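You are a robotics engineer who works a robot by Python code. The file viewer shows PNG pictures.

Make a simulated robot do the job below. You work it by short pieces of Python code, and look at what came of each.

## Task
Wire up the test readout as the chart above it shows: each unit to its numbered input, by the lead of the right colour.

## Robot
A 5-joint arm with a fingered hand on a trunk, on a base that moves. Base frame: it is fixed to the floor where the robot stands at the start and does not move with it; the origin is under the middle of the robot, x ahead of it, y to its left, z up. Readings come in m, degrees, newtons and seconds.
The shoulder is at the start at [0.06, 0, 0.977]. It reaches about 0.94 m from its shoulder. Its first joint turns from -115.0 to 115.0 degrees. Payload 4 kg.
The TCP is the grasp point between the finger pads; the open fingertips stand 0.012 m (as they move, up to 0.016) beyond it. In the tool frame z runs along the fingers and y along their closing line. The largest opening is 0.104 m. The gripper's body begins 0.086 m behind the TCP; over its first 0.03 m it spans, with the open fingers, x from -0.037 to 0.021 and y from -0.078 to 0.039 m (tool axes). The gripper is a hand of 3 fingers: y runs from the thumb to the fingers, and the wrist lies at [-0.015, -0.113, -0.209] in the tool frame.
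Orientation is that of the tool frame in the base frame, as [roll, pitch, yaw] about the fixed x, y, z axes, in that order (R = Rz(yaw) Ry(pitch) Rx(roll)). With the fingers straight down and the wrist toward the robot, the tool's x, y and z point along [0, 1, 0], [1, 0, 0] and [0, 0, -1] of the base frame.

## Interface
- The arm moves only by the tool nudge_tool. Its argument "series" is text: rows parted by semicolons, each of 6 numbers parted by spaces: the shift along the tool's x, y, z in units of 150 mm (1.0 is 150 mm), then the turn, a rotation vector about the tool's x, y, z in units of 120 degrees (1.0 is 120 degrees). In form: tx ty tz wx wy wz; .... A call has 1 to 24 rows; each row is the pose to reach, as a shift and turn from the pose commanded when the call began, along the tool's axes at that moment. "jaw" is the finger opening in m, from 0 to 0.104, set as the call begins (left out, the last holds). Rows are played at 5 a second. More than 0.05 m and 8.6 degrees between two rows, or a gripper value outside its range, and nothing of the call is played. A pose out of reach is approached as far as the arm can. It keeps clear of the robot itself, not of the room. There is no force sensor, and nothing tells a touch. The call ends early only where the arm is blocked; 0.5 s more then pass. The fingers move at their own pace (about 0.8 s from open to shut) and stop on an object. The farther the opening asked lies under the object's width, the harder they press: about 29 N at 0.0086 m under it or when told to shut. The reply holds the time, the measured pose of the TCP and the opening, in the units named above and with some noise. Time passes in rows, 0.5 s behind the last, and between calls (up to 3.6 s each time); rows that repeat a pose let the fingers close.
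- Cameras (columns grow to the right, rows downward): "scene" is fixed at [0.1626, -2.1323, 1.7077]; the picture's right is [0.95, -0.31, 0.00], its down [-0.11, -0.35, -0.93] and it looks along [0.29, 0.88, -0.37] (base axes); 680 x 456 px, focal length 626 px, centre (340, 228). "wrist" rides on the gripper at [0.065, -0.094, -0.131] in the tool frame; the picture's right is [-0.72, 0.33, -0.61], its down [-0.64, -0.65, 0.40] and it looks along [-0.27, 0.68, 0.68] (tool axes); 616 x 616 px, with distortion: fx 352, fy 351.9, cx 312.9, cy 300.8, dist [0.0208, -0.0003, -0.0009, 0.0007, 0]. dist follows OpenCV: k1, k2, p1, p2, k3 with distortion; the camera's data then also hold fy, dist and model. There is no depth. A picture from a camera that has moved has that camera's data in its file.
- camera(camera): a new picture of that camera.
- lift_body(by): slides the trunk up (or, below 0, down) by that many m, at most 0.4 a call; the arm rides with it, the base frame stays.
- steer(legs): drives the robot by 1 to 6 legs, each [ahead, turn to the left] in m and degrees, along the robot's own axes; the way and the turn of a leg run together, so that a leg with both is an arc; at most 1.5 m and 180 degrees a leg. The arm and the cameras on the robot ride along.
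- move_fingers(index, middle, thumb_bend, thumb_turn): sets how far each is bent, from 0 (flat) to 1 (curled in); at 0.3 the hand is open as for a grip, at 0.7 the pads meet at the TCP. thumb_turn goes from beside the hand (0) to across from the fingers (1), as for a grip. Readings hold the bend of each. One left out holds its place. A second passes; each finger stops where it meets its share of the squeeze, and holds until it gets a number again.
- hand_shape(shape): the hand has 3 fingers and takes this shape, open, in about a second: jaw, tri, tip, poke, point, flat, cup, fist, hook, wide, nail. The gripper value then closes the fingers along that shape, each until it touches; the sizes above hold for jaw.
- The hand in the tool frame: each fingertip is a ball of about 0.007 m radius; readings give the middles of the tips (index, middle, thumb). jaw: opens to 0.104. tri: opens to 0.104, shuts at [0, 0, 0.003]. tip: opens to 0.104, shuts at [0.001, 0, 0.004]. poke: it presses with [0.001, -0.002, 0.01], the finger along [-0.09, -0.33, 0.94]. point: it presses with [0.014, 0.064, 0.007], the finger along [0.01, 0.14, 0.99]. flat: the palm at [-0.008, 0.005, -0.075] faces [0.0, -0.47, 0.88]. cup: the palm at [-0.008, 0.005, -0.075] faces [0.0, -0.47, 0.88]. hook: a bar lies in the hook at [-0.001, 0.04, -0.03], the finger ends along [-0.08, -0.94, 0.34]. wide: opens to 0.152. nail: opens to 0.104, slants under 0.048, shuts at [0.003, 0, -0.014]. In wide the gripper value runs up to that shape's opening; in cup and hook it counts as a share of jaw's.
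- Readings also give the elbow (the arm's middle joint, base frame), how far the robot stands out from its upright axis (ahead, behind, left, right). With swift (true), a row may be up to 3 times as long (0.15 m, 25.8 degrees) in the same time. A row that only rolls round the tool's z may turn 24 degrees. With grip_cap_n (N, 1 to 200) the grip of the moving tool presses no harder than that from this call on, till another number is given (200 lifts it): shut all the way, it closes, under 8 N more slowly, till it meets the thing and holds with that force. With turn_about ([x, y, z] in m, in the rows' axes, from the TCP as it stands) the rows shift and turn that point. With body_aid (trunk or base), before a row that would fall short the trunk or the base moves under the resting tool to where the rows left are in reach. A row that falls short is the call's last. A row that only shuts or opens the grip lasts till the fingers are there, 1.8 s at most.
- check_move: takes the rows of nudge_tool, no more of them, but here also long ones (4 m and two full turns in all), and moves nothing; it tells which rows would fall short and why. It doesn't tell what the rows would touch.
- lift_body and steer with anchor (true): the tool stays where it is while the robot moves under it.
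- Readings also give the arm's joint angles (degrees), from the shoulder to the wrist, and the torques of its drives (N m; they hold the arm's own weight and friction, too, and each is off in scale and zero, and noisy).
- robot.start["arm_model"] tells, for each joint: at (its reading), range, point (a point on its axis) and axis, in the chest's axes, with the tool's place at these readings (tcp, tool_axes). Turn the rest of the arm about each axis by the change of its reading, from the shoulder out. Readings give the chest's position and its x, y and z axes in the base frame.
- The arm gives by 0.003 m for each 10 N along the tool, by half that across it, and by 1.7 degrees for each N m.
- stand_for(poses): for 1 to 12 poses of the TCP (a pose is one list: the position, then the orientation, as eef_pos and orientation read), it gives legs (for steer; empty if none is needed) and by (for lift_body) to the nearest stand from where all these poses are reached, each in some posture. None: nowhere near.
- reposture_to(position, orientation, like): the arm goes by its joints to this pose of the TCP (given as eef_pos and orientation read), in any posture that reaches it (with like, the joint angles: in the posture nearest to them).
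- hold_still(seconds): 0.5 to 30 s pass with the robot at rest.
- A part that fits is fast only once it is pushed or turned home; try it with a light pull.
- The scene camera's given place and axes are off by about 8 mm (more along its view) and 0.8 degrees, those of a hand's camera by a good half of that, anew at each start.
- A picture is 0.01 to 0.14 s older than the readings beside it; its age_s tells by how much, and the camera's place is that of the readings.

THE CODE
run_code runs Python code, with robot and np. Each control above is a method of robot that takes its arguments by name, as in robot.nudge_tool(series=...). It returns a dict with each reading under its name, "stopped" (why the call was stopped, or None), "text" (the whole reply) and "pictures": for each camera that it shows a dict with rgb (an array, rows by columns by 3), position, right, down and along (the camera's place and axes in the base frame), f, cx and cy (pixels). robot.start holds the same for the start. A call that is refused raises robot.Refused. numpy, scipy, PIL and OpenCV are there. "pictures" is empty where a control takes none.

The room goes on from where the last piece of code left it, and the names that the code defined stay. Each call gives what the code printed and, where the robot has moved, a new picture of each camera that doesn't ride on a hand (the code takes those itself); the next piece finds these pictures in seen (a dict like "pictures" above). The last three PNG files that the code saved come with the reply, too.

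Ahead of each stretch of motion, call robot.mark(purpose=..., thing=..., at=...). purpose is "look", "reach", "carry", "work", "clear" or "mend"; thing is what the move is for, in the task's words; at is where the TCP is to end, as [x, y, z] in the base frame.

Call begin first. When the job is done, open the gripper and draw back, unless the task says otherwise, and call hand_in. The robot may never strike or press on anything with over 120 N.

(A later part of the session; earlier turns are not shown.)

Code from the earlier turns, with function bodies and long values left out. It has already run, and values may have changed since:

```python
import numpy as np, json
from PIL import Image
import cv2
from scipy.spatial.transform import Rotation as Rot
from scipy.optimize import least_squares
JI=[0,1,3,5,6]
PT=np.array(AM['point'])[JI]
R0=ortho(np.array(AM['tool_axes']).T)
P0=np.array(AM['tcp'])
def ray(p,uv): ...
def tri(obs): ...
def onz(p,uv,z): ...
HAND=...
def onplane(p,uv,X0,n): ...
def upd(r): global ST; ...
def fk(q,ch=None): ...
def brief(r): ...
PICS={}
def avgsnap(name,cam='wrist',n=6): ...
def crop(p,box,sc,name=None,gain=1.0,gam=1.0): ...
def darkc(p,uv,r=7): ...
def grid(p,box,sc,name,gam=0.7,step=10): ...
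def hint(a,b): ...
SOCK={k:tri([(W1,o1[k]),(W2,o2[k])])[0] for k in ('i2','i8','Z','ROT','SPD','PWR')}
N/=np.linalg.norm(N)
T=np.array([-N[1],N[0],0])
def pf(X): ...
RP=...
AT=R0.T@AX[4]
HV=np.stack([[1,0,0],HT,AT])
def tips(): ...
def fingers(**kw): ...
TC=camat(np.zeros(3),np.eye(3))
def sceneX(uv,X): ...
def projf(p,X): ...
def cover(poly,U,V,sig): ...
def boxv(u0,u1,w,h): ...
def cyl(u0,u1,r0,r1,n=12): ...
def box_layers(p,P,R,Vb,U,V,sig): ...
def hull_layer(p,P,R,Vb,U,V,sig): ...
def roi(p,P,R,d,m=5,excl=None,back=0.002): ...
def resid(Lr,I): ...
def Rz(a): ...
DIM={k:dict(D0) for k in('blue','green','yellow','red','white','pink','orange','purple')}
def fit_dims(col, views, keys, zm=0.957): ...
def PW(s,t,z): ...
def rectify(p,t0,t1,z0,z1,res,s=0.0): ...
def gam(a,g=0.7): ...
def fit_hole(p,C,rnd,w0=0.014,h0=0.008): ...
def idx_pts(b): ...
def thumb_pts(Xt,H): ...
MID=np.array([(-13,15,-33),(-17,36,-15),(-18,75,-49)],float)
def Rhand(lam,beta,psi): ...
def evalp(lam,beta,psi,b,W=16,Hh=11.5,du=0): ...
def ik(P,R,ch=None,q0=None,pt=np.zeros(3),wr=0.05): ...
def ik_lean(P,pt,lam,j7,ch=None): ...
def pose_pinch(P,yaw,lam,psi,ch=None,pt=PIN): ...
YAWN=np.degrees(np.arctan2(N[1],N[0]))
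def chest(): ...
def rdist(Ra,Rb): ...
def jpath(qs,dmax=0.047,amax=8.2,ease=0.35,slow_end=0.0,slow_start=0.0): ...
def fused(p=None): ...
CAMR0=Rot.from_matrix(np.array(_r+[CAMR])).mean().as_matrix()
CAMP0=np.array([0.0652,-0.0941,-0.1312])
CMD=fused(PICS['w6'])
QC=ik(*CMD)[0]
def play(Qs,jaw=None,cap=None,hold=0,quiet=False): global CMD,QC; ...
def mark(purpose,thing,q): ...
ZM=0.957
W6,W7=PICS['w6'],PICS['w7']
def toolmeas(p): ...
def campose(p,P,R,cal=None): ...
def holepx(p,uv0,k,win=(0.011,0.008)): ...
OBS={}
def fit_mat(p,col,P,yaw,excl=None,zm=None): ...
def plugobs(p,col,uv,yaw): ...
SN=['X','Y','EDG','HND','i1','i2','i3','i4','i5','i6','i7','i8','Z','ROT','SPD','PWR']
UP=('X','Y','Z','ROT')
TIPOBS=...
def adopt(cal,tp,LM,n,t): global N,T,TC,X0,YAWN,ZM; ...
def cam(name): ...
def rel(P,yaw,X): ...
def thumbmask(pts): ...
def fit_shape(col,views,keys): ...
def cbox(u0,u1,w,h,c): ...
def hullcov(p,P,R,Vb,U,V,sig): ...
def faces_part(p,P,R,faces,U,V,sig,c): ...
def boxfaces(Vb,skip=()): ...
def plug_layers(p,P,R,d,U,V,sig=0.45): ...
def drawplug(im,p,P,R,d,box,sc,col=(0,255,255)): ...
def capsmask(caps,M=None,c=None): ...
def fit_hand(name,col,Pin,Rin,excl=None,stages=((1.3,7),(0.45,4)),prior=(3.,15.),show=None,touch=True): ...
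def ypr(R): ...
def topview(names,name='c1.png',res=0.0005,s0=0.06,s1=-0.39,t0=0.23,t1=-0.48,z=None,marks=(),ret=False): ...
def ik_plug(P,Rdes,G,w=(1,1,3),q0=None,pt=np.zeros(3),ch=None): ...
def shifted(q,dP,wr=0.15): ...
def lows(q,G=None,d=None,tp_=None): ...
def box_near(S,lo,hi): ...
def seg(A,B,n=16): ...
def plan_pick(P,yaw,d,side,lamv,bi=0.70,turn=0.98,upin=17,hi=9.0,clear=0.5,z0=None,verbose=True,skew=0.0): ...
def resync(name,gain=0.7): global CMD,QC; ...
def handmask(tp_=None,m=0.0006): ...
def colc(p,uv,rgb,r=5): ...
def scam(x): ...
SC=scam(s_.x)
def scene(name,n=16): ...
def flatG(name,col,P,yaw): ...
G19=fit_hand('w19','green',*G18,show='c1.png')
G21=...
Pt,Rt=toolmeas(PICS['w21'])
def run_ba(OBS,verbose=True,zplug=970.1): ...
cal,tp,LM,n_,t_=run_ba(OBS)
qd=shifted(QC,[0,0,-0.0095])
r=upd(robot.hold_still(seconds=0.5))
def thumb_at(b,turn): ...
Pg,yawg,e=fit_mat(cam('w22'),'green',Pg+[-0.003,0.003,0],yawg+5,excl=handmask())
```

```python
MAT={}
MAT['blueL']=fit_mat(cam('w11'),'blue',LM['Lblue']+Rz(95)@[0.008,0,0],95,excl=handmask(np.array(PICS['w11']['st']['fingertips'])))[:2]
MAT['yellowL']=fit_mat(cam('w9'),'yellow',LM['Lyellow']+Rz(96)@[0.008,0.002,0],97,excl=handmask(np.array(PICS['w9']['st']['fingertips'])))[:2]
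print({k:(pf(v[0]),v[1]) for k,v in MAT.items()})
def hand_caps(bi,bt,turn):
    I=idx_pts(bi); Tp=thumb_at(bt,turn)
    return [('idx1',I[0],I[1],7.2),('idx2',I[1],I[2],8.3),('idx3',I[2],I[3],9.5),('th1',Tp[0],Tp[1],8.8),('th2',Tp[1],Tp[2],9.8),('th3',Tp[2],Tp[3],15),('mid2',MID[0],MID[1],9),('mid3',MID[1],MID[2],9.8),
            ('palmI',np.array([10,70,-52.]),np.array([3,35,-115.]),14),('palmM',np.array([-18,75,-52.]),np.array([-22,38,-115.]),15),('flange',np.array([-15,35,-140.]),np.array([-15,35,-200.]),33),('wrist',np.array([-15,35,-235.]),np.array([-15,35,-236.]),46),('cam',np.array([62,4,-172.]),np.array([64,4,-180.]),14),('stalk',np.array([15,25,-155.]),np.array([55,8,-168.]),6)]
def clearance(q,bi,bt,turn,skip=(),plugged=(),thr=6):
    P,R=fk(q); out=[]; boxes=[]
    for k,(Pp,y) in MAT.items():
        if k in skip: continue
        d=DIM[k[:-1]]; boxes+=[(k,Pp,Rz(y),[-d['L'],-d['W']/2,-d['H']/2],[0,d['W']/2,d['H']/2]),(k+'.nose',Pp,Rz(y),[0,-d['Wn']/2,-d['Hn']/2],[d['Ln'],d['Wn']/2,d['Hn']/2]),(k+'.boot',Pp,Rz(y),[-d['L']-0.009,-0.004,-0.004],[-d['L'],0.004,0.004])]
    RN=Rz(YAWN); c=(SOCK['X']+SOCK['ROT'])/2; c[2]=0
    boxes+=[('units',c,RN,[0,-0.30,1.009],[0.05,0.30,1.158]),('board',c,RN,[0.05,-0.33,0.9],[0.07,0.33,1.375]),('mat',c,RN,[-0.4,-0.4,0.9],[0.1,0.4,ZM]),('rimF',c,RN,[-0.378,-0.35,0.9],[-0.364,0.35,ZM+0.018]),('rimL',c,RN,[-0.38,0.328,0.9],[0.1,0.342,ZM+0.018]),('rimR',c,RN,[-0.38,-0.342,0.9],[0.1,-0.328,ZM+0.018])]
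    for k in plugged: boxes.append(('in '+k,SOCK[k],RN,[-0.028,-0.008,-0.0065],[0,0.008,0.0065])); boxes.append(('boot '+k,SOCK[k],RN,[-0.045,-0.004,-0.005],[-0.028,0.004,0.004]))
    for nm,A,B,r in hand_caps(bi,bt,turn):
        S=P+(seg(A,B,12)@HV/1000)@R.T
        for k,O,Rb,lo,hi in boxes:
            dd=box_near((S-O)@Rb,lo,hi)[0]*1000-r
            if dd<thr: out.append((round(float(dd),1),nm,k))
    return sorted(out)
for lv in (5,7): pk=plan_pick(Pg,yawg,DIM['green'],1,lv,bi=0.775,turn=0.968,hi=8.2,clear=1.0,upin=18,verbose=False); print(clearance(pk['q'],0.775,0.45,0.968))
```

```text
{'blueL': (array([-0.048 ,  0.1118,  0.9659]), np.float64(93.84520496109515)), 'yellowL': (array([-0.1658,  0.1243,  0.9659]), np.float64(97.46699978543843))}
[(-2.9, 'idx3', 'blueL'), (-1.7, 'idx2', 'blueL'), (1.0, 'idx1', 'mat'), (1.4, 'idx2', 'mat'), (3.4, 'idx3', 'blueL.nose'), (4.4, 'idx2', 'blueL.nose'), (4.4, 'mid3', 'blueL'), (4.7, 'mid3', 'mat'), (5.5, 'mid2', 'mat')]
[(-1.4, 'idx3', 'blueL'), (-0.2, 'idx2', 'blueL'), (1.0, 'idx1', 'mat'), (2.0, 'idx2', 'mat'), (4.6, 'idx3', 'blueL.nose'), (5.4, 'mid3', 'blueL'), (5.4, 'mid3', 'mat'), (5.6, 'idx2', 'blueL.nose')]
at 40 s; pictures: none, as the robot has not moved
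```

```python
def settle(name,n=10):
    # pictures let the room come to rest; average only frames that agree
    prev=None
    for i in range(25):
        a=cv2.GaussianBlur(robot.camera(camera='wrist')['pictures']['wrist']['rgb'].astype(np.float32),(0,0),1.5)
        if prev is not None and np.percentile(np.abs(a-prev)[280:500,180:380].mean(2),99.5)<5.5: break
        prev=a
    if i>1: print('settled after',i)
    return avgsnap(name,n=n)
resync('w22'); pk=plan_pick(Pg,yawg,DIM['green'],1,9,bi=0.775,turn=0.968,hi=8.0,clear=1.0,upin=19); print(clearance(pk['q'],0.775,0.45,0.968))
mark('reach','green lead, left plug',pk['q'])
r=fingers(index=0.775)
qh=shifted(pk['q'],[0,0,0.012])
r=play(jpath([QC,qh,pk['q']],slow_end=0.006),cap=9)
settle('w23'); flatG('w23','green',Pg,yawg)
r=fingers(thumb_bend=0.55); print(np.array(r['joint torques'])[JI],(fused()[0]-CMD[0])*1000)
settle('w24'); G24=flatG('w24','green',Pg,yawg); fit_hand('w24','green',*G24,stages=((0.45,4),),show='c1.png')
qa=shifted(QC,[0,0,0.02]); mark('carry','green lead to input 1',qa)
r=play(jpath([QC,qa],slow_start=0.008)); print(tips()@HV.T*1000)
settle('w25'); G25=fit_hand('w25','green',*G24,show='c2.png')
```

```text
{'q': [-15.08, 34.08, 69.23, 65.81, 37.16], 'bt': 0.5, 'lam': 10.88, 'a': [0.11, -0.16, -0.98], 'normal': 17.23, 'du': -0.0, 'e': 0.0, 'thumb': [-18.56, 14.93, 11.55], 'DIP': [-18.38, -29.7, 10.61], 'PIP': [-17.35, -51.99, 20.87], 'MCP': [-20.01, -78.7, 57.4], 'midPIP': [-43.34, -49.37, 15.58], 'bi': 0.78, 'turn': 0.97}
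[(0.0, 'idx3', 'blueL'), (0.8, 'idx1', 'mat'), (1.2, 'idx2', 'blueL'), (2.3, 'idx2', 'mat'), (5.4, 'th1', 'mat'), (5.8, 'mid3', 'mat')]
bend [0.77, 1.0, 0.51, 0.97] stopped None gap 0.0199 
 tips tool [[5.0, -8.1, -6.9], [-10.0, -7.5, -57.9], [4.9, -40.5, 2.1]] 
 XHD [[5.0, -2.3, -10.4], [-10.0, 28.9, -50.8], [4.9, -33.6, -22.7]]
t 42.2 rows 5 stopped None | err mm [-0.8 -1.3  1.7] deg [ 0.03 -0.27  0.06] | q [-14.9  33.8  69.5  65.6  37. ] gap 0.0192
settled after 5
flat: moved [-0.7  2.8  6. ] 0.9 index [-19.3 -14.6   3.8] thumb [-18.   18.8  10.3] a [ 0.106 -0.16  -0.981] rms 6.5
bend [0.77, 1.0, 0.56, 0.98] stopped None gap 0.0146 
 tips tool [[5.1, -6.1, -6.9], [-10.0, -7.5, -57.9], [6.0, -32.6, 4.8]] 
 XHD [[5.1, -0.7, -9.2], [-10.0, 28.9, -50.8], [6.0, -28.9, -15.8]]
[  1.35 -19.06  -7.1   -0.83  -0.16] [-0.197  -0.9901  1.4335]
settled after 2
flat: moved [ 0.1 -0.   6. ] 0.7 index [-19.7 -14.1   2.2] thumb [-17.6  14.8   4.5] a [ 0.105 -0.159 -0.982] rms 6.5
fit [ 0.  -0.  -0.7 -0.1 -1.4  0.1] sd [0.1 0.1 0.3 0.8 0.7 0.1] rms 6.4 index in plug [-19.7 -14.    3. ] thumb [-17.5  14.8   5.3] a [ 0.08  -0.157 -0.984]
t 44.5 rows 2 stopped None | err mm [-0.5 -1.5  0.2] deg [ 0.02 -0.11 -0.08] | q [-14.9  33.3  67.2  68.5  37.1] gap 0.0148
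[[  4.7      0.818   -7.8983]
 [-10.      28.8555 -50.7543]
 [  2.4    -27.3617 -16.8623]]
settled after 2
fit [-1.1 -0.1 -0.1  6.9 -3.5  6.6] sd [0.  0.  0.3 0.6 0.4 0.1] rms 6.5 index in plug [-20.6 -14.5   3.6] thumb [-18.4  15.1   4.2] a [ 0.021 -0.283 -0.959]
at 44 s; pictures: scene, c1.png, c2.png
```

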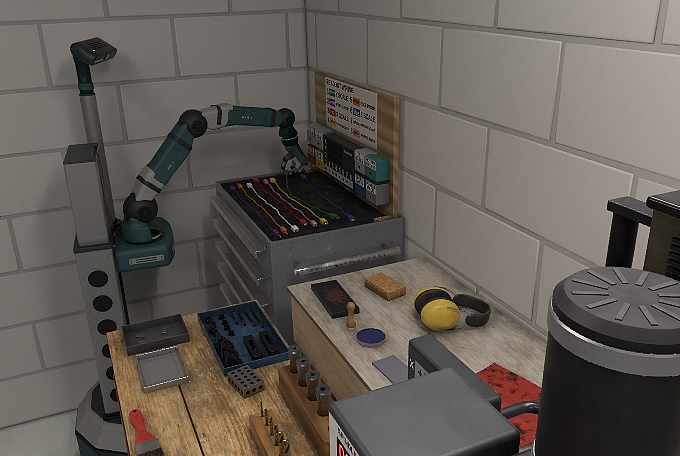

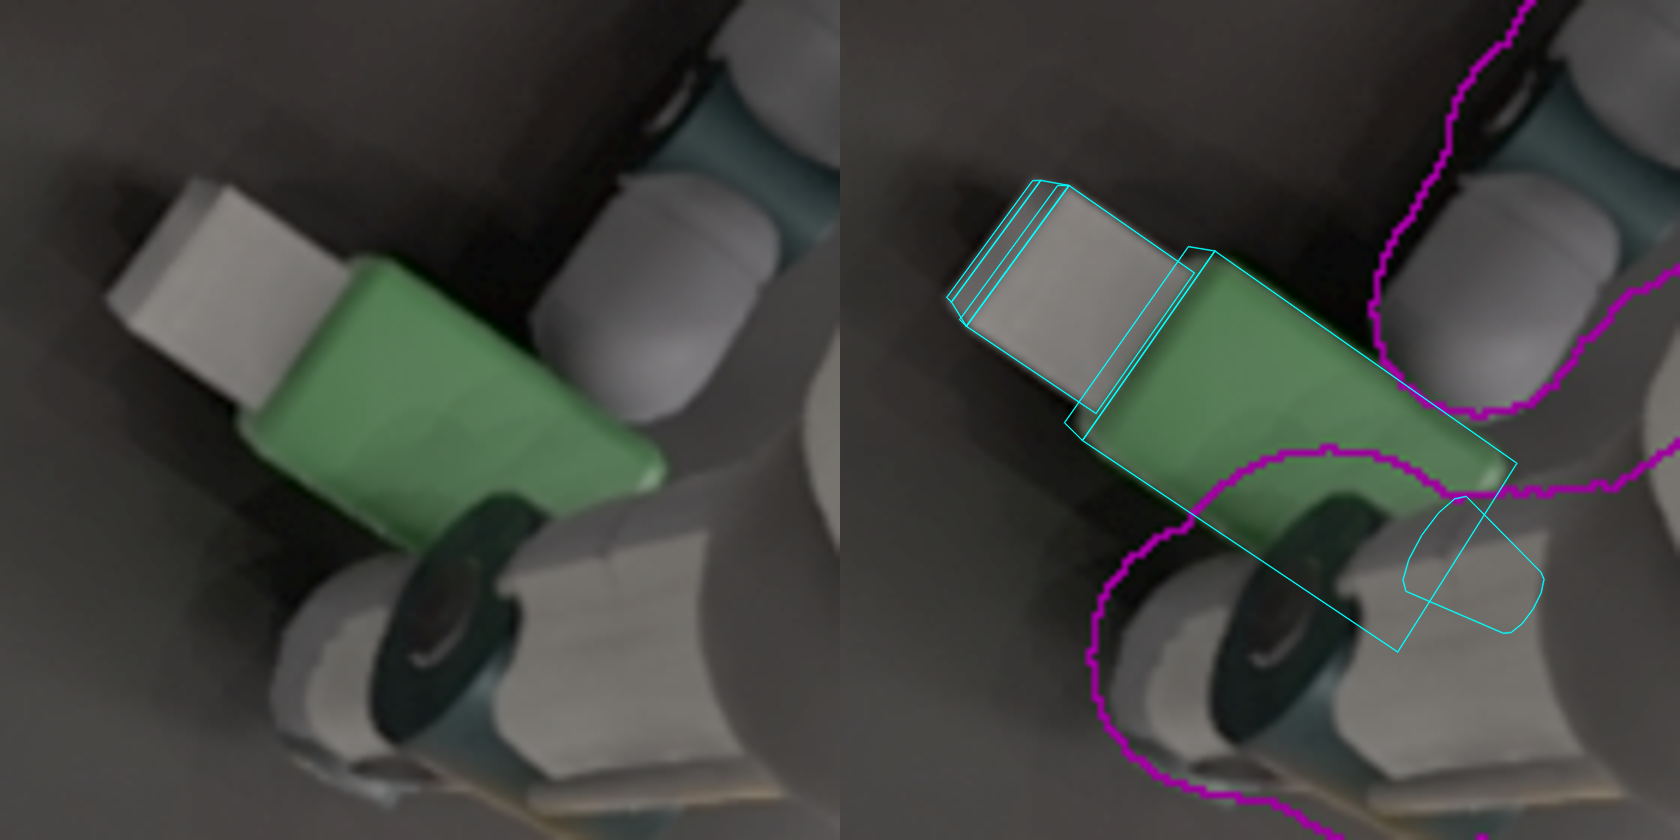

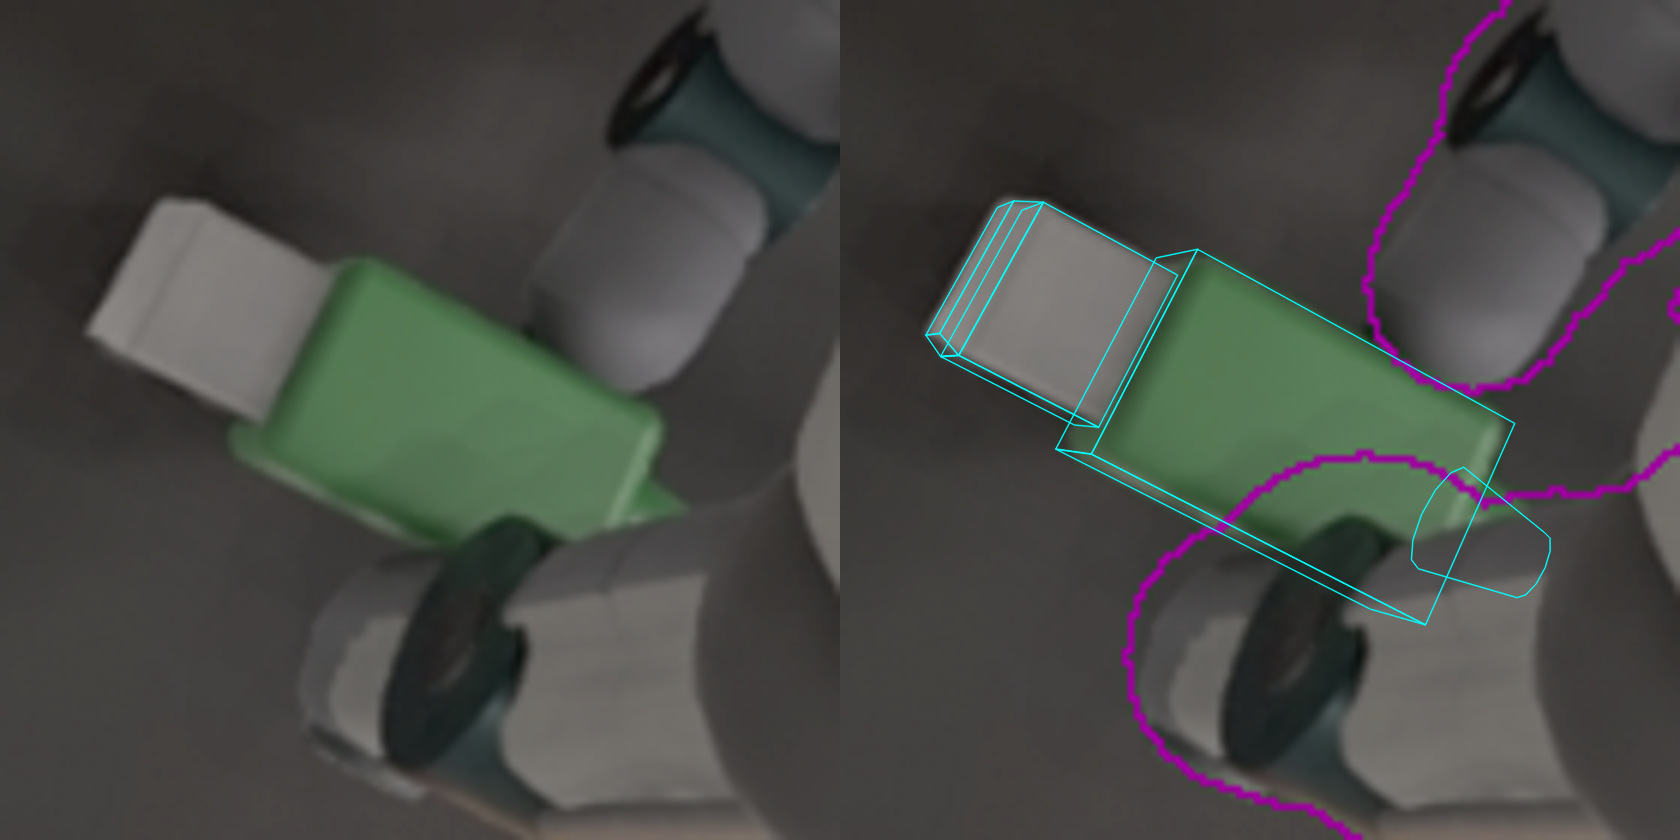

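```python
mark('work','green lead (roll the plug level in the fingers)',QC)
r=play([QC],cap=17)
r=fingers(index=0.795)
settle('w26'); G26=fit_hand('w26','green',G25[0],G25[1]@Rot.from_euler('x',-8,degrees=True).as_matrix(),show='c1.png')
```

```text
t 45.2 rows 1 stopped None | err mm [-0.5 -1.4 -0.4] deg [-0.04 -0.04 -0.08] | q [-14.9  33.4  67.2  68.5  37.1] gap 0.0133
bend [0.78, 1.0, 0.56, 0.98] stopped None gap 0.0145 
 tips tool [[4.8, -8.4, -11.1], [-10.0, -7.5, -57.9], [4.3, -32.7, 5.2]] 
 XHD [[4.8, -0.0, -13.9], [-10.0, 28.9, -50.8], [4.3, -29.2, -15.5]]
fit [  1.5   0.4  -8.7   0.4 -11.9  -8.2] sd [0.1 0.1 0.4 0.5 0.5 0.1] rms 9.1 index in plug [-16.4 -14.5  17.6] thumb [-16.9  14.6  14.4] a [-0.162 -0.164 -0.973]
at 46 s; pictures: scene, c1.png
```

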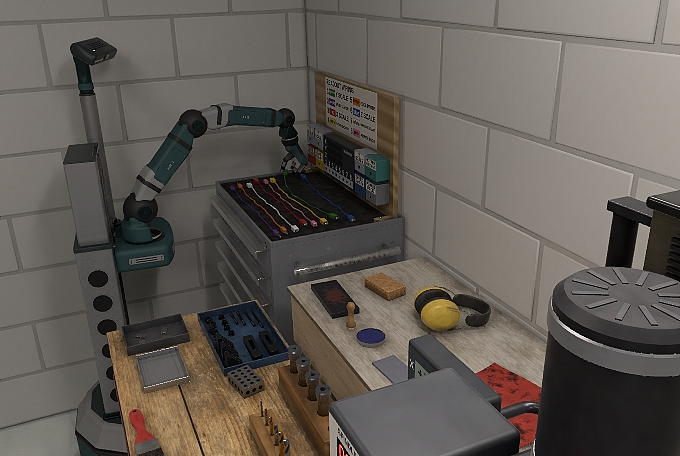

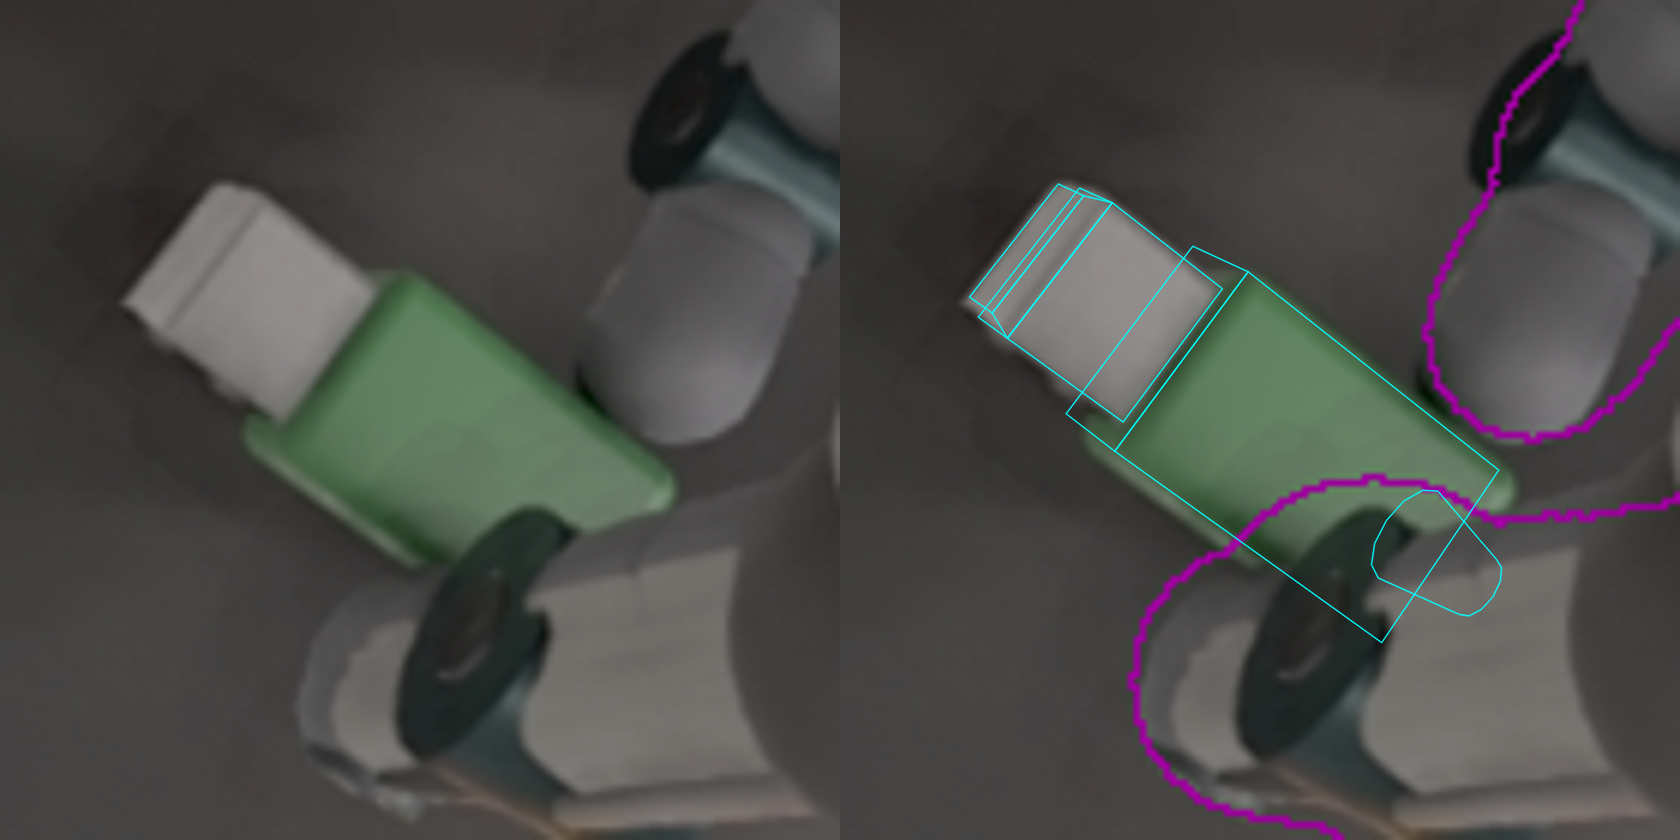

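```python
def fit_hand2(name,col,Pin,Rin,starts=((0,0,0),),excl=None,prior=(3.,15.),show=None,m=8,back=0.010,wprior=None):
    p=dict(TC); p['rgb']=PICS[name]['rgb']; d=DIM[col]; tp_=np.array(PICS[name]['st']['fingertips']); excl=handmask(tp_) if excl is None else excl
    piv=np.array([-0.016,0,0])
    def un(x):
        R=Rin@Rot.from_rotvec(x[3:],degrees=True).as_matrix(); return Pin+Rin@piv+Rin@x[:3]/1000-R@piv,R
    def solve(x,sig,UVI,pr,nf):
        U,V,I=UVI
        def f(x):
            P,R=un(x); return np.concatenate([resid(plug_layers(p,P,R,d,U,V,sig),I)/25,x[:3]/pr[0],x[3:]/pr[1]])
        return least_squares(f,x,max_nfev=nf,x_scale=[1,1,1,3,3,3],ftol=1e-4)
    x=solve(np.zeros(6),1.4,roi(p,Pin,Rin,d,m=m,excl=excl,back=back),(np.array([3,3,0.1]),np.array([0.3,0.3,15])),15).x
    UVI=roi(p,*un(x),d,m=5,excl=excl,back=back); res=[]
    for s_ in starts:
        x1=x.copy(); x1[3:]+=s_; r_=solve(x1,0.45,UVI,(np.array([3,3,wprior or 1.0]),prior[1]),25); res.append((r_.cost,r_))
    res.sort(key=lambda a:a[0]); s_=res[0][1]; x=s_.x; P,R=un(x); sd=np.sqrt(np.diag(np.linalg.inv(s_.jac.T@s_.jac)))
    print('fit',x.round(1),'sd',sd.round(1),'rms %.1f'%(25*np.std(s_.fun)),'index',(R.T@(tp_[0]-P)*1000).round(1),'thumb',(R.T@(tp_[2]-P)*1000).round(1),'a',(R.T@AT).round(3),[(round(c,0),r_.x[3:].round(0).tolist()) for c,r_ in res[1:]],round(res[0][0]))
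    if show:
        c=projf(p,P-R[:,0]*0.012)[0]; box=(int(c[0])-64,int(c[1])-64,int(c[0])+64,int(c[1])+64); q=dict(p); q['rgb']=p['rgb'].copy()
        ed=(cv2.dilate(excl,np.ones((3,3),np.uint8))-excl)>0; im0=np.array(crop(q,box,5,gam=0.65)); q['rgb'][ed]=(120,0,120); im=np.array(crop(q,box,5,gam=0.65)); drawplug(im,p,P,R,d,box,5); Image.fromarray(np.hstack([im0,im])).save(show)
    return P,R
G26=fit_hand2('w26','green',G25[0]-AT*0.002,G25[1]@Rz(-8),starts=((0,0,0),(8,-8,0),(0,-10,0),(-8,-5,0)),show='c1.png',wprior=3)
```

```text
fit [ 2.  -1.3 -6.  -0.2 -7.4 -0.3] sd [0.1 0.1 0.3 0.5 0.4 0.1] rms 8.6 index [-18.7 -14.   13.6] thumb [-19.3  14.6   7.2] a [-0.063 -0.273 -0.96 ] [(np.float64(687.0), [-0.0, -7.0, -0.0]), (np.float64(687.0), [-0.0, -7.0, -0.0]), (np.float64(687.0), [-0.0, -8.0, -0.0])] 687
at 46 s; pictures: c1.png
```

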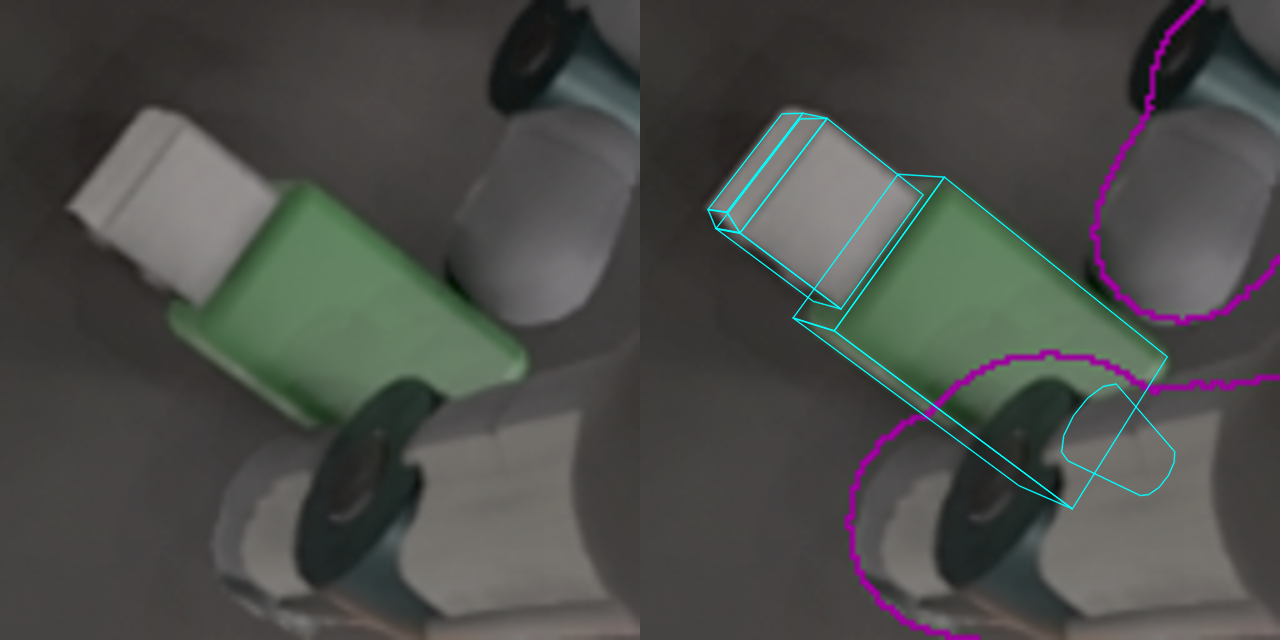

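```python
Pt,Rt=toolmeas(PICS['w9']); G9=flatG('w9','green',np.array([0.6688,0.1966,0.9655]),81.7)
G9b=fit_hand2('w9','green',*G9,wprior=1); G10=fit_hand2('w10','green',G9[0],G9[1]@Rz(-7),starts=((0,0,0),(8,0,0)),show='c1.png',wprior=1)
WR=HV@(R0.T@(PT[3]-P0))*1000; print(WR)
def GM(theta,upin=18,pin=(17,-9,-7)):
    th=np.radians(theta); u=-np.array([np.cos(th),np.sin(th),0]); w=np.array([0,0,-1.]); Rp=np.stack([u,np.cross(w,u),w],1)
    return HV.T@(np.array(pin)+u*upin)/1000,HV.T@Rp
Gm=GM(57)
tg={k:(SOCK[k],YAWN) for k in ('X','EDG','i1','i8','Z','ROT','PWR')}
for k,(s_,t_,y) in dict(blueL=(-0.048,0.112,94),purpleL=(-0.335,0.11,96),whiteL=(-0.268,0.10,96),blueR=(-0.067,-0.425,-86),greenR=(-0.11,-0.415,-83),purpleR=(-0.33,-0.43,-84)).items(): tg[k]=(PW(s_,t_,ZM+0.006),y)
for shx,shy,shz in ((0.17,-0.10,1.25),(0.17,-0.14,1.25),(0.175,-0.18,1.25),(0.17,-0.14,1.28)):
    out=[]
    for k,(P,y) in tg.items():
        R=Rz(y)@Gm[1].T; W=P-R@Gm[0]+R@HV.T@WR/1000; v=W-[shx,shy,shz]; beta=(np.degrees(np.arctan2(v[1],v[0]))-y+180)%360-180
        out.append('%s %.3f/%d'%(k,np.linalg.norm(v),(-90-57+beta+180)%360-180))
    print((shx,shy,shz),'; '.join(out))
for uv in [(211,199),(245,252),(266,245),(216,240),(258,277),(217,261),(258,318)]: print(uv,[pf(onplane(SC,uv,PW(s_,0,0),N)).round(3).tolist() for s_ in (-0.378,-0.41)])
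```

```text
flat: moved [0.1 0.2 6. ] -0.1 index [-12.6 -12.9   1.5] thumb [-15.3  14.5   1.6] a [ 0.091 -0.187 -0.978] rms 5.3
fit [-0.   1.   1.9  3.9 -0.   0. ] sd [0.1 0.2 0.4 0.7 0.4 0.2] rms 5.2 index [-12.6 -13.8   0.5] thumb [-15.3  13.5  -1.2] a [ 0.09  -0.253 -0.963] [] 213
fit [ 1.8 -4.5 -7.3  9.2 -5.7 -0.5] sd [0.  0.1 0.2 0.3 0.2 0.1] rms 21.8 index [-11.7  -8.2   9.9] thumb [-12.6  18.7   4.2] a [ 0.019 -0.33  -0.944] [(np.float64(3963.0), [9.0, -6.0, -1.0])] 3963
[ -15.0975   35.2706 -235.4159]
(0.17, -0.1, 1.25) X 0.677/-121; EDG 0.671/-121; i1 0.620/-134; i8 0.612/-154; Z 0.631/-161; ROT 0.656/-168; PWR 0.650/-168; blueL 0.579/144; purpleL 0.325/159; whiteL 0.375/152; blueR 0.687/-78; greenR 0.641/-81; purpleR 0.460/-93
(0.17, -0.14, 1.25) X 0.698/-118; EDG 0.693/-118; i1 0.634/-131; i8 0.612/-151; Z 0.627/-157; ROT 0.647/-164; PWR 0.641/-164; blueL 0.598/148; purpleL 0.353/164; whiteL 0.399/157; blueR 0.677/-74; greenR 0.630/-78; purpleR 0.441/-89
(0.175, -0.18, 1.25) X 0.717/-115; EDG 0.712/-115; i1 0.646/-127; i8 0.610/-147; Z 0.620/-153; ROT 0.635/-161; PWR 0.629/-161; blueL 0.614/151; purpleL 0.380/169; whiteL 0.422/161; blueR 0.663/-71; greenR 0.617/-74; purpleR 0.420/-84
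(0.17, -0.14, 1.28) X 0.695/-118; EDG 0.693/-118; i1 0.635/-131; i8 0.612/-151; Z 0.623/-157; ROT 0.643/-164; PWR 0.641/-164; blueL 0.601/148; purpleL 0.359/164; whiteL 0.405/157; blueR 0.680/-74; greenR 0.634/-78; purpleR 0.446/-89
(211, 199) [[-0.378, 0.274, 0.867], [-0.41, 0.121, 0.92]]
(245, 252) [[-0.378, -0.202, 0.823], [-0.41, -0.325, 0.878]]
(266, 245) [[-0.378, -0.456, 0.948], [-0.41, -0.563, 0.996]]
(216, 240) [[-0.378, 0.252, 0.694], [-0.41, 0.1, 0.758]]
(258, 277) [[-0.378, -0.344, 0.79], [-0.41, -0.458, 0.848]]
(217, 261) [[-0.378, 0.271, 0.591], [-0.41, 0.118, 0.661]]
(258, 318) [[-0.378, -0.309, 0.618], [-0.41, -0.425, 0.687]]
at 46 s; pictures: c1.png
```

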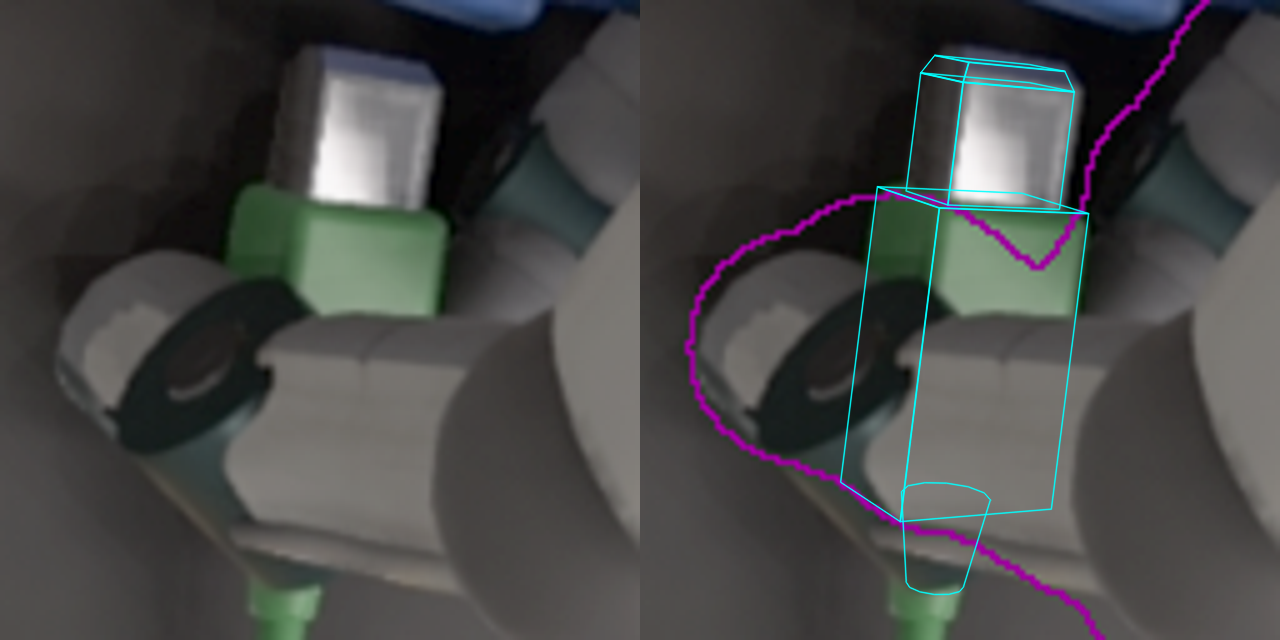

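```python
sc_=scene('s8'); box=(30,330,250,456); k=7; im=np.array(crop(sc_,box,k,gam=0.55))
for rad,z,col in ((0.30,0.0,(255,0,0)),(0.30,0.2,(0,255,0)),(0.33,0.2,(255,255,0)),(0.25,0.3,(0,255,255))):
    a=np.linspace(0,2*np.pi,90); uv=projf(sc_,np.stack([0.06+rad*np.cos(a),rad*np.sin(a),0*a+z],1)); cv2.polylines(im,[((uv-box[:2]+.5)*k).astype(np.int32)],True,col,1)
Image.fromarray(im).save('c1.png')
# foot of the left wall on the floor
for uv in [(1,429),(55,415)]: print('wall foot',onz(SC,uv,0.0))
print('wall corner',hint(ray(SC,(307,67)),ray(cam('w2'),(126,144)))[0],hint(ray(cam('w7'),(272,137)),ray(SC,(307,121)))[0])
grid(sc_,(200,170,300,330),8,'c2.png',gam=0.55)
```

```text
wall foot [-0.542   0.2703  0.    ]
wall foot [-0.3395  0.2936  0.    ]
wall corner [0.8445 0.438  1.3525] [0.8344 0.4278 0.7079]
at 46 s; pictures: c1.png, c2.png
```

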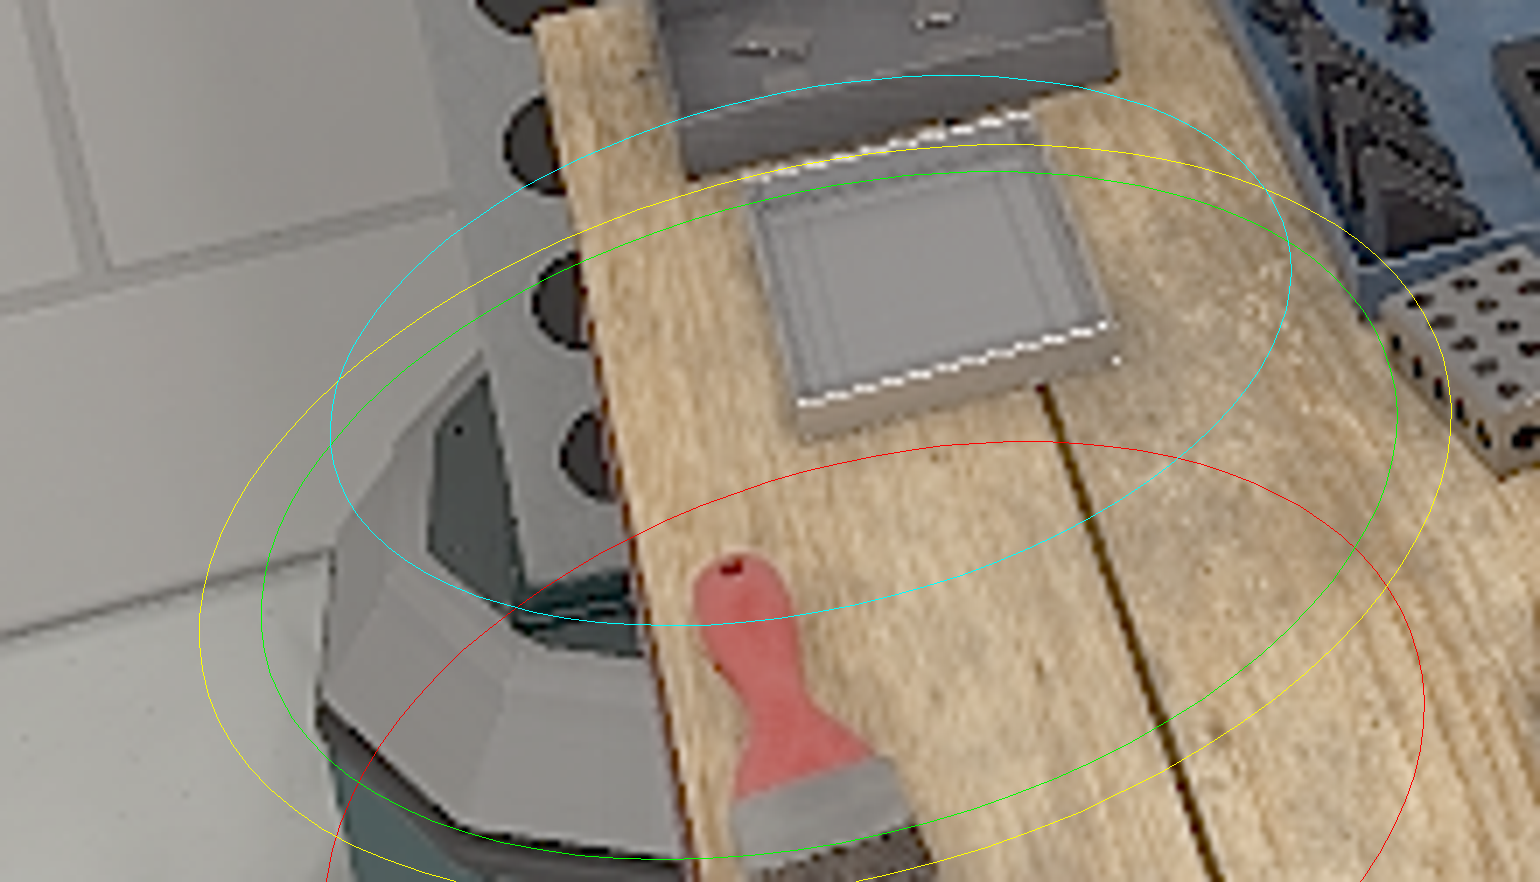

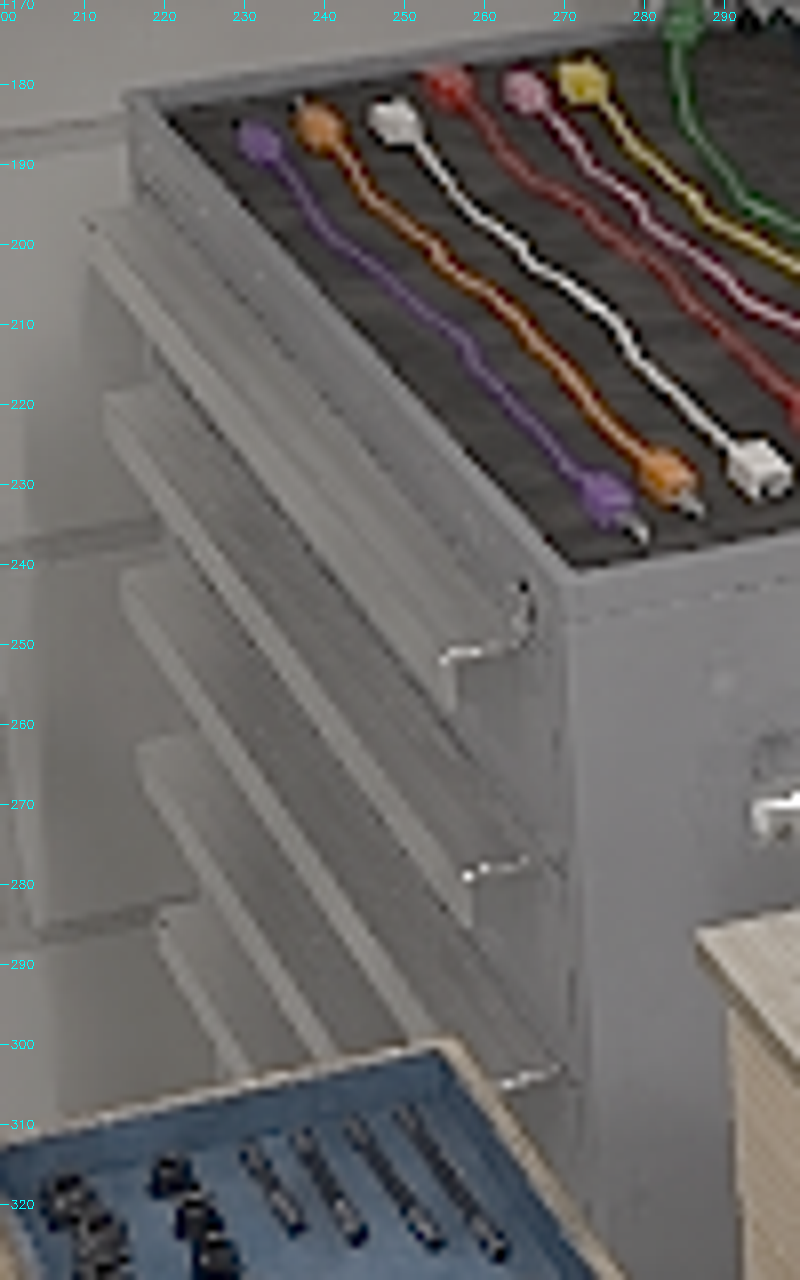

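```python
print(lows(QC,G26,DIM['green']))
qd=shifted(QC,[0,0,-0.0135]); mark('mend','green lead, left plug (lay it back on the mat)',qd)
r=play(jpath([QC,qd],slow_end=0.005))
r=fingers(thumb_bend=0.47,index=0.757)
robot.mark(purpose='clear',thing='green lead',at=(fk(QC)[0]+[0,0,0.27]).tolist())
r=upd(robot.lift_body(by=0.275)); brief(r)
crop(avgsnap('w27',n=8),(0,0,616,616),1.7,'c1.png',gam=0.7)
```

```text
{'tip': 24.6, 'DIP': 22.5, 'thumb': 20.4, 'midPIP': 26.6, 'plug': 11.8}
t 47.3 rows 2 stopped None | err mm [-1.2 -0.  -0.2] deg [ 0.01 -0.06 -0.03] | q [-15.   33.7  68.8  66.6  37.1] gap 0.0145
bend [0.75, 1.0, 0.53, 0.98] stopped None gap 0.0201 
 tips tool [[5.0, -5.4, -4.1], [-10.0, -7.5, -57.9], [4.3, -39.1, 2.4]] 
 XHD [[5.0, -1.8, -6.5], [-10.0, 28.9, -50.8], [4.3, -32.7, -21.6]]
t 52.2 stopped None pos [0.6901, 0.1879, 1.2369] ori [-151.8, -6.6, 68.4] gap 0.0199 q [-15.   33.8  68.7  66.5  37.2] chest [0.0599, 0.0009, 1.2522] tq [  1.37 -20.89  -7.92  -0.47  -0.22]
at 52 s; pictures: scene, c1.png
```

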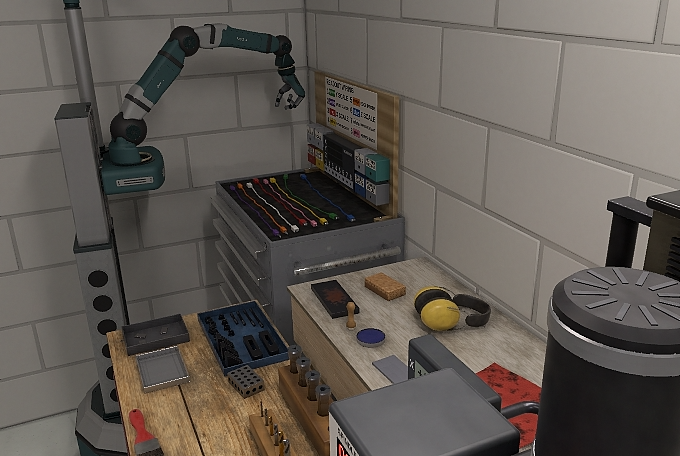

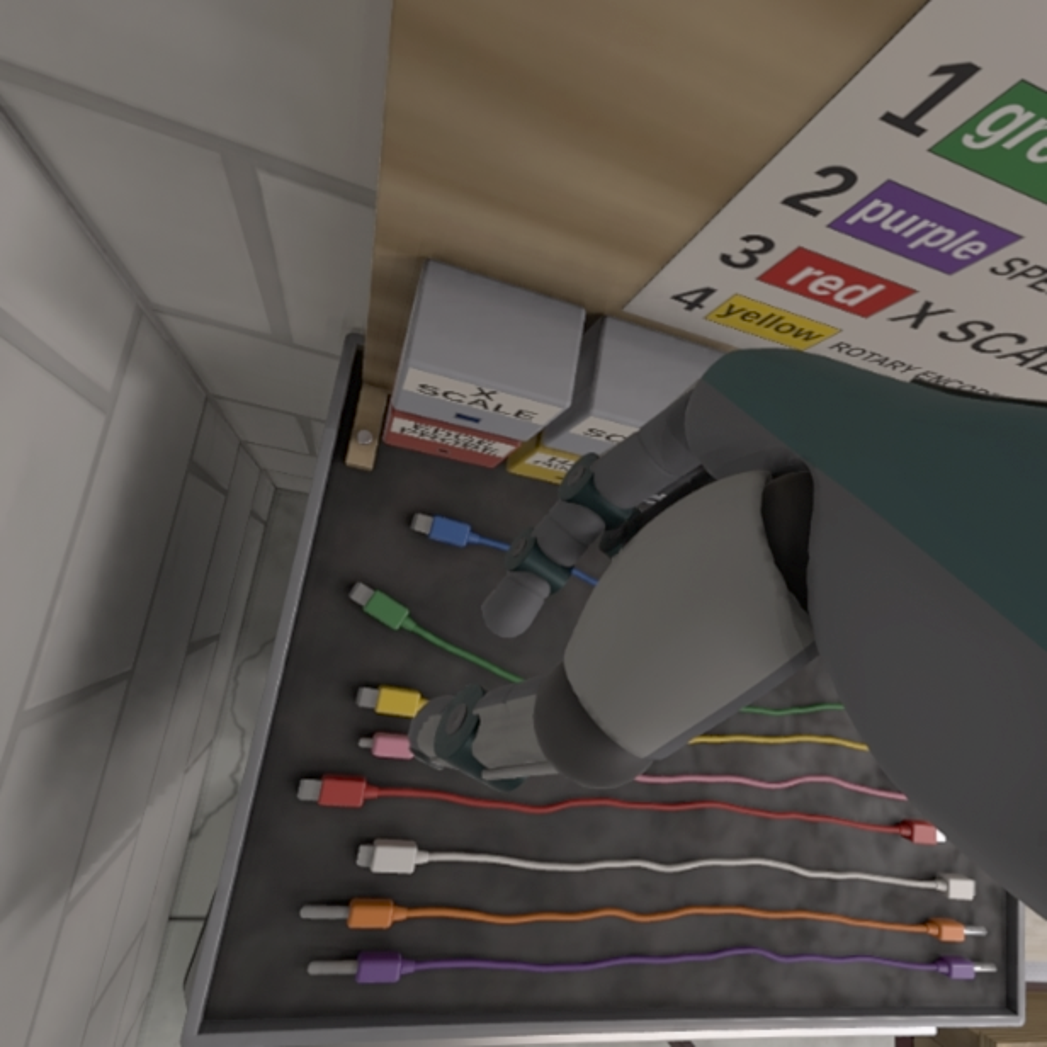

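```python
CH0=(np.array([0.060,0.0005,1.2522]),np.eye(3))
c=cam('w27'); ex=handmask()
for uv in [(277,490),(196,790),(169,917)]: print('wall foot',onz(c,np.array(uv)/1.7,0.0))
print('pull edge',pf(onz(c,(150,613),0.925)),pf(onz(c,(540,608),0.925)),'rim front',pf(onz(c,(300,604),ZM+0.018)),'rim left',pf(onz(c,(143,470),ZM+0.018)),'rim right',pf(onz(c,(599,570),ZM+0.018)), 'centre t',pf((SOCK['X']+SOCK['ROT'])/2))
DIM['white'].update(L=0.0282,W=0.0161,H=0.012,Ln=0.0095,Wn=0.013,Hn=0.0045,lt=0.0018,tp=0.0008,ch=0.0012,Lb=0.0085,rb0=0.0042,rb1=0.0027)
for k in ('orange','purple','pink'): DIM[k].update(L=0.026,W=0.013,H=0.013,ch=0.0016,lt=0.002,tp=0.0009,Lb=0.0085,rb0=0.0042,rb1=0.0027)
def locate(name,col,uv,yaw,ex=None,c=None):
    c=c or cam(name); d=DIM[col]; C=onz(c,uv,ZM+d['H'])+Rz(yaw)@[d['L']/2,0,0]; return fit_mat(c,col,C,yaw,excl=ex)
for k,(uv,y) in dict(blueL=((450,530),94),greenL=((386,608),70),yellowL=((397,700),97),pinkL=((392,744),96),redL=((342,791),96),whiteL=((393,856),96),orangeL=((371,913),96),purpleL=((379,967),96),whiteR=((961,888),-84)).items():
    P,yy,e=locate('w27',k[:-1],np.array(uv)/1.7,y,ex); MAT[k]=(P,yy); print(k,pf(P),round(yy,1),round(e,1))
for k in RP:
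    P,yy,e=locate('w1',k,RP[k],-84,thumbmask(HAND)); MAT[k+'R']=(P,yy); print(k+'R',pf(P),round(yy,1),round(e,1))
```

```text
wall foot [0.8432 0.4372 0.    ]
wall foot [0.2222 0.3837 0.    ]
wall foot [-0.0053  0.3502  0.    ]
pull edge [-0.3992  0.1554  0.925 ] [-0.4074 -0.4157  0.925 ] rim front [-0.3625 -0.0023  0.9779] rim left [-0.2326  0.194   0.9779] rim right [-0.3246 -0.4612  0.9779] centre t [-0.     -0.1427  1.1099]
blueL [-0.0418  0.1122  0.9659] 91.7 3.1
greenL [-0.1004  0.1446  0.9659] 72.8 3.2
yellowL [-0.1662  0.1256  0.9659] 94.7 3.7
pinkL [-0.196   0.1217  0.9664] 97.2 5.6
redL [-0.227   0.1501  0.9659] 95.8 3.8
whiteL [-0.2661  0.1081  0.9659] 96.0 6.1
orangeL [-0.3008  0.1154  0.9664] 95.9 5.5
purpleL [-0.3326  0.1038  0.9664] 96.1 4.4
whiteR [-0.2661 -0.4163  0.9659] -83.3 8.2
blueR [-0.0702 -0.4118  0.9659] -87.7 6.1
greenR [-0.1129 -0.4012  0.9659] -83.1 6.5
yellowR [-0.1606 -0.3994  0.9659] -83.6 8.0
pinkR [-0.196  -0.4017  0.9664] -83.8 6.1
redR [-0.2235 -0.3756  0.9659] -83.8 5.3
orangeR [-0.3014 -0.4078  0.9664] -84.4 7.3
purpleR [-0.3301 -0.4198  0.9664] -83.4 8.2
at 52 s; pictures: none, as the robot has not moved
```

```python
robot.mark(purpose='reach',thing='stand from which all plugs and sockets are in reach',at=[0.70,0.17,1.237])
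r=upd(robot.steer(legs=[[0.008,-30],[0,-55],[0.08,0],[0,91]])); brief(r); print(r['robot x, y, heading'],r['chest axes'])
if not r['stopped']:
    dx=0.102-r['chest position'][0]
    r=upd(robot.steer(legs=[[round(float(dx),3),0]])); brief(r); print(r['robot x, y, heading'],r['chest axes'])
crop(avgsnap('w28',n=8),(0,0,616,616),1.7,'c1.png',gam=0.7)
```

```text
t 61.1 stopped None pos [0.6814, 0.1763, 1.2393] ori [-151.6, -6.5, 74.9] gap 0.0199 q [-15.   33.8  68.4  66.9  37.1] chest [0.0747, -0.0811, 1.2504] tq [  0.85 -20.86  -8.15  -0.54  -0.14]
[0.0712, -0.0793, 6.5] [[0.9935, 0.1136, -0.0001], [-0.1136, 0.9935, 0.0001], [0.0001, 0.0, 1.0]]
t 62.2 stopped None pos [0.7085, 0.1805, 1.2374] ori [-151.6, -6.5, 74.9] gap 0.0199 q [-15.   33.8  68.5  66.9  37.1] chest [0.1036, -0.0778, 1.2518] tq [  0.93 -21.2   -8.67  -0.46  -0.15]
[0.0968, -0.0811, 6.6] [[0.9935, 0.1136, -0.0013], [-0.1136, 0.9935, -0.0001], [0.0012, 0.0003, 1.0]]
at 62 s; pictures: scene, c1.png
```

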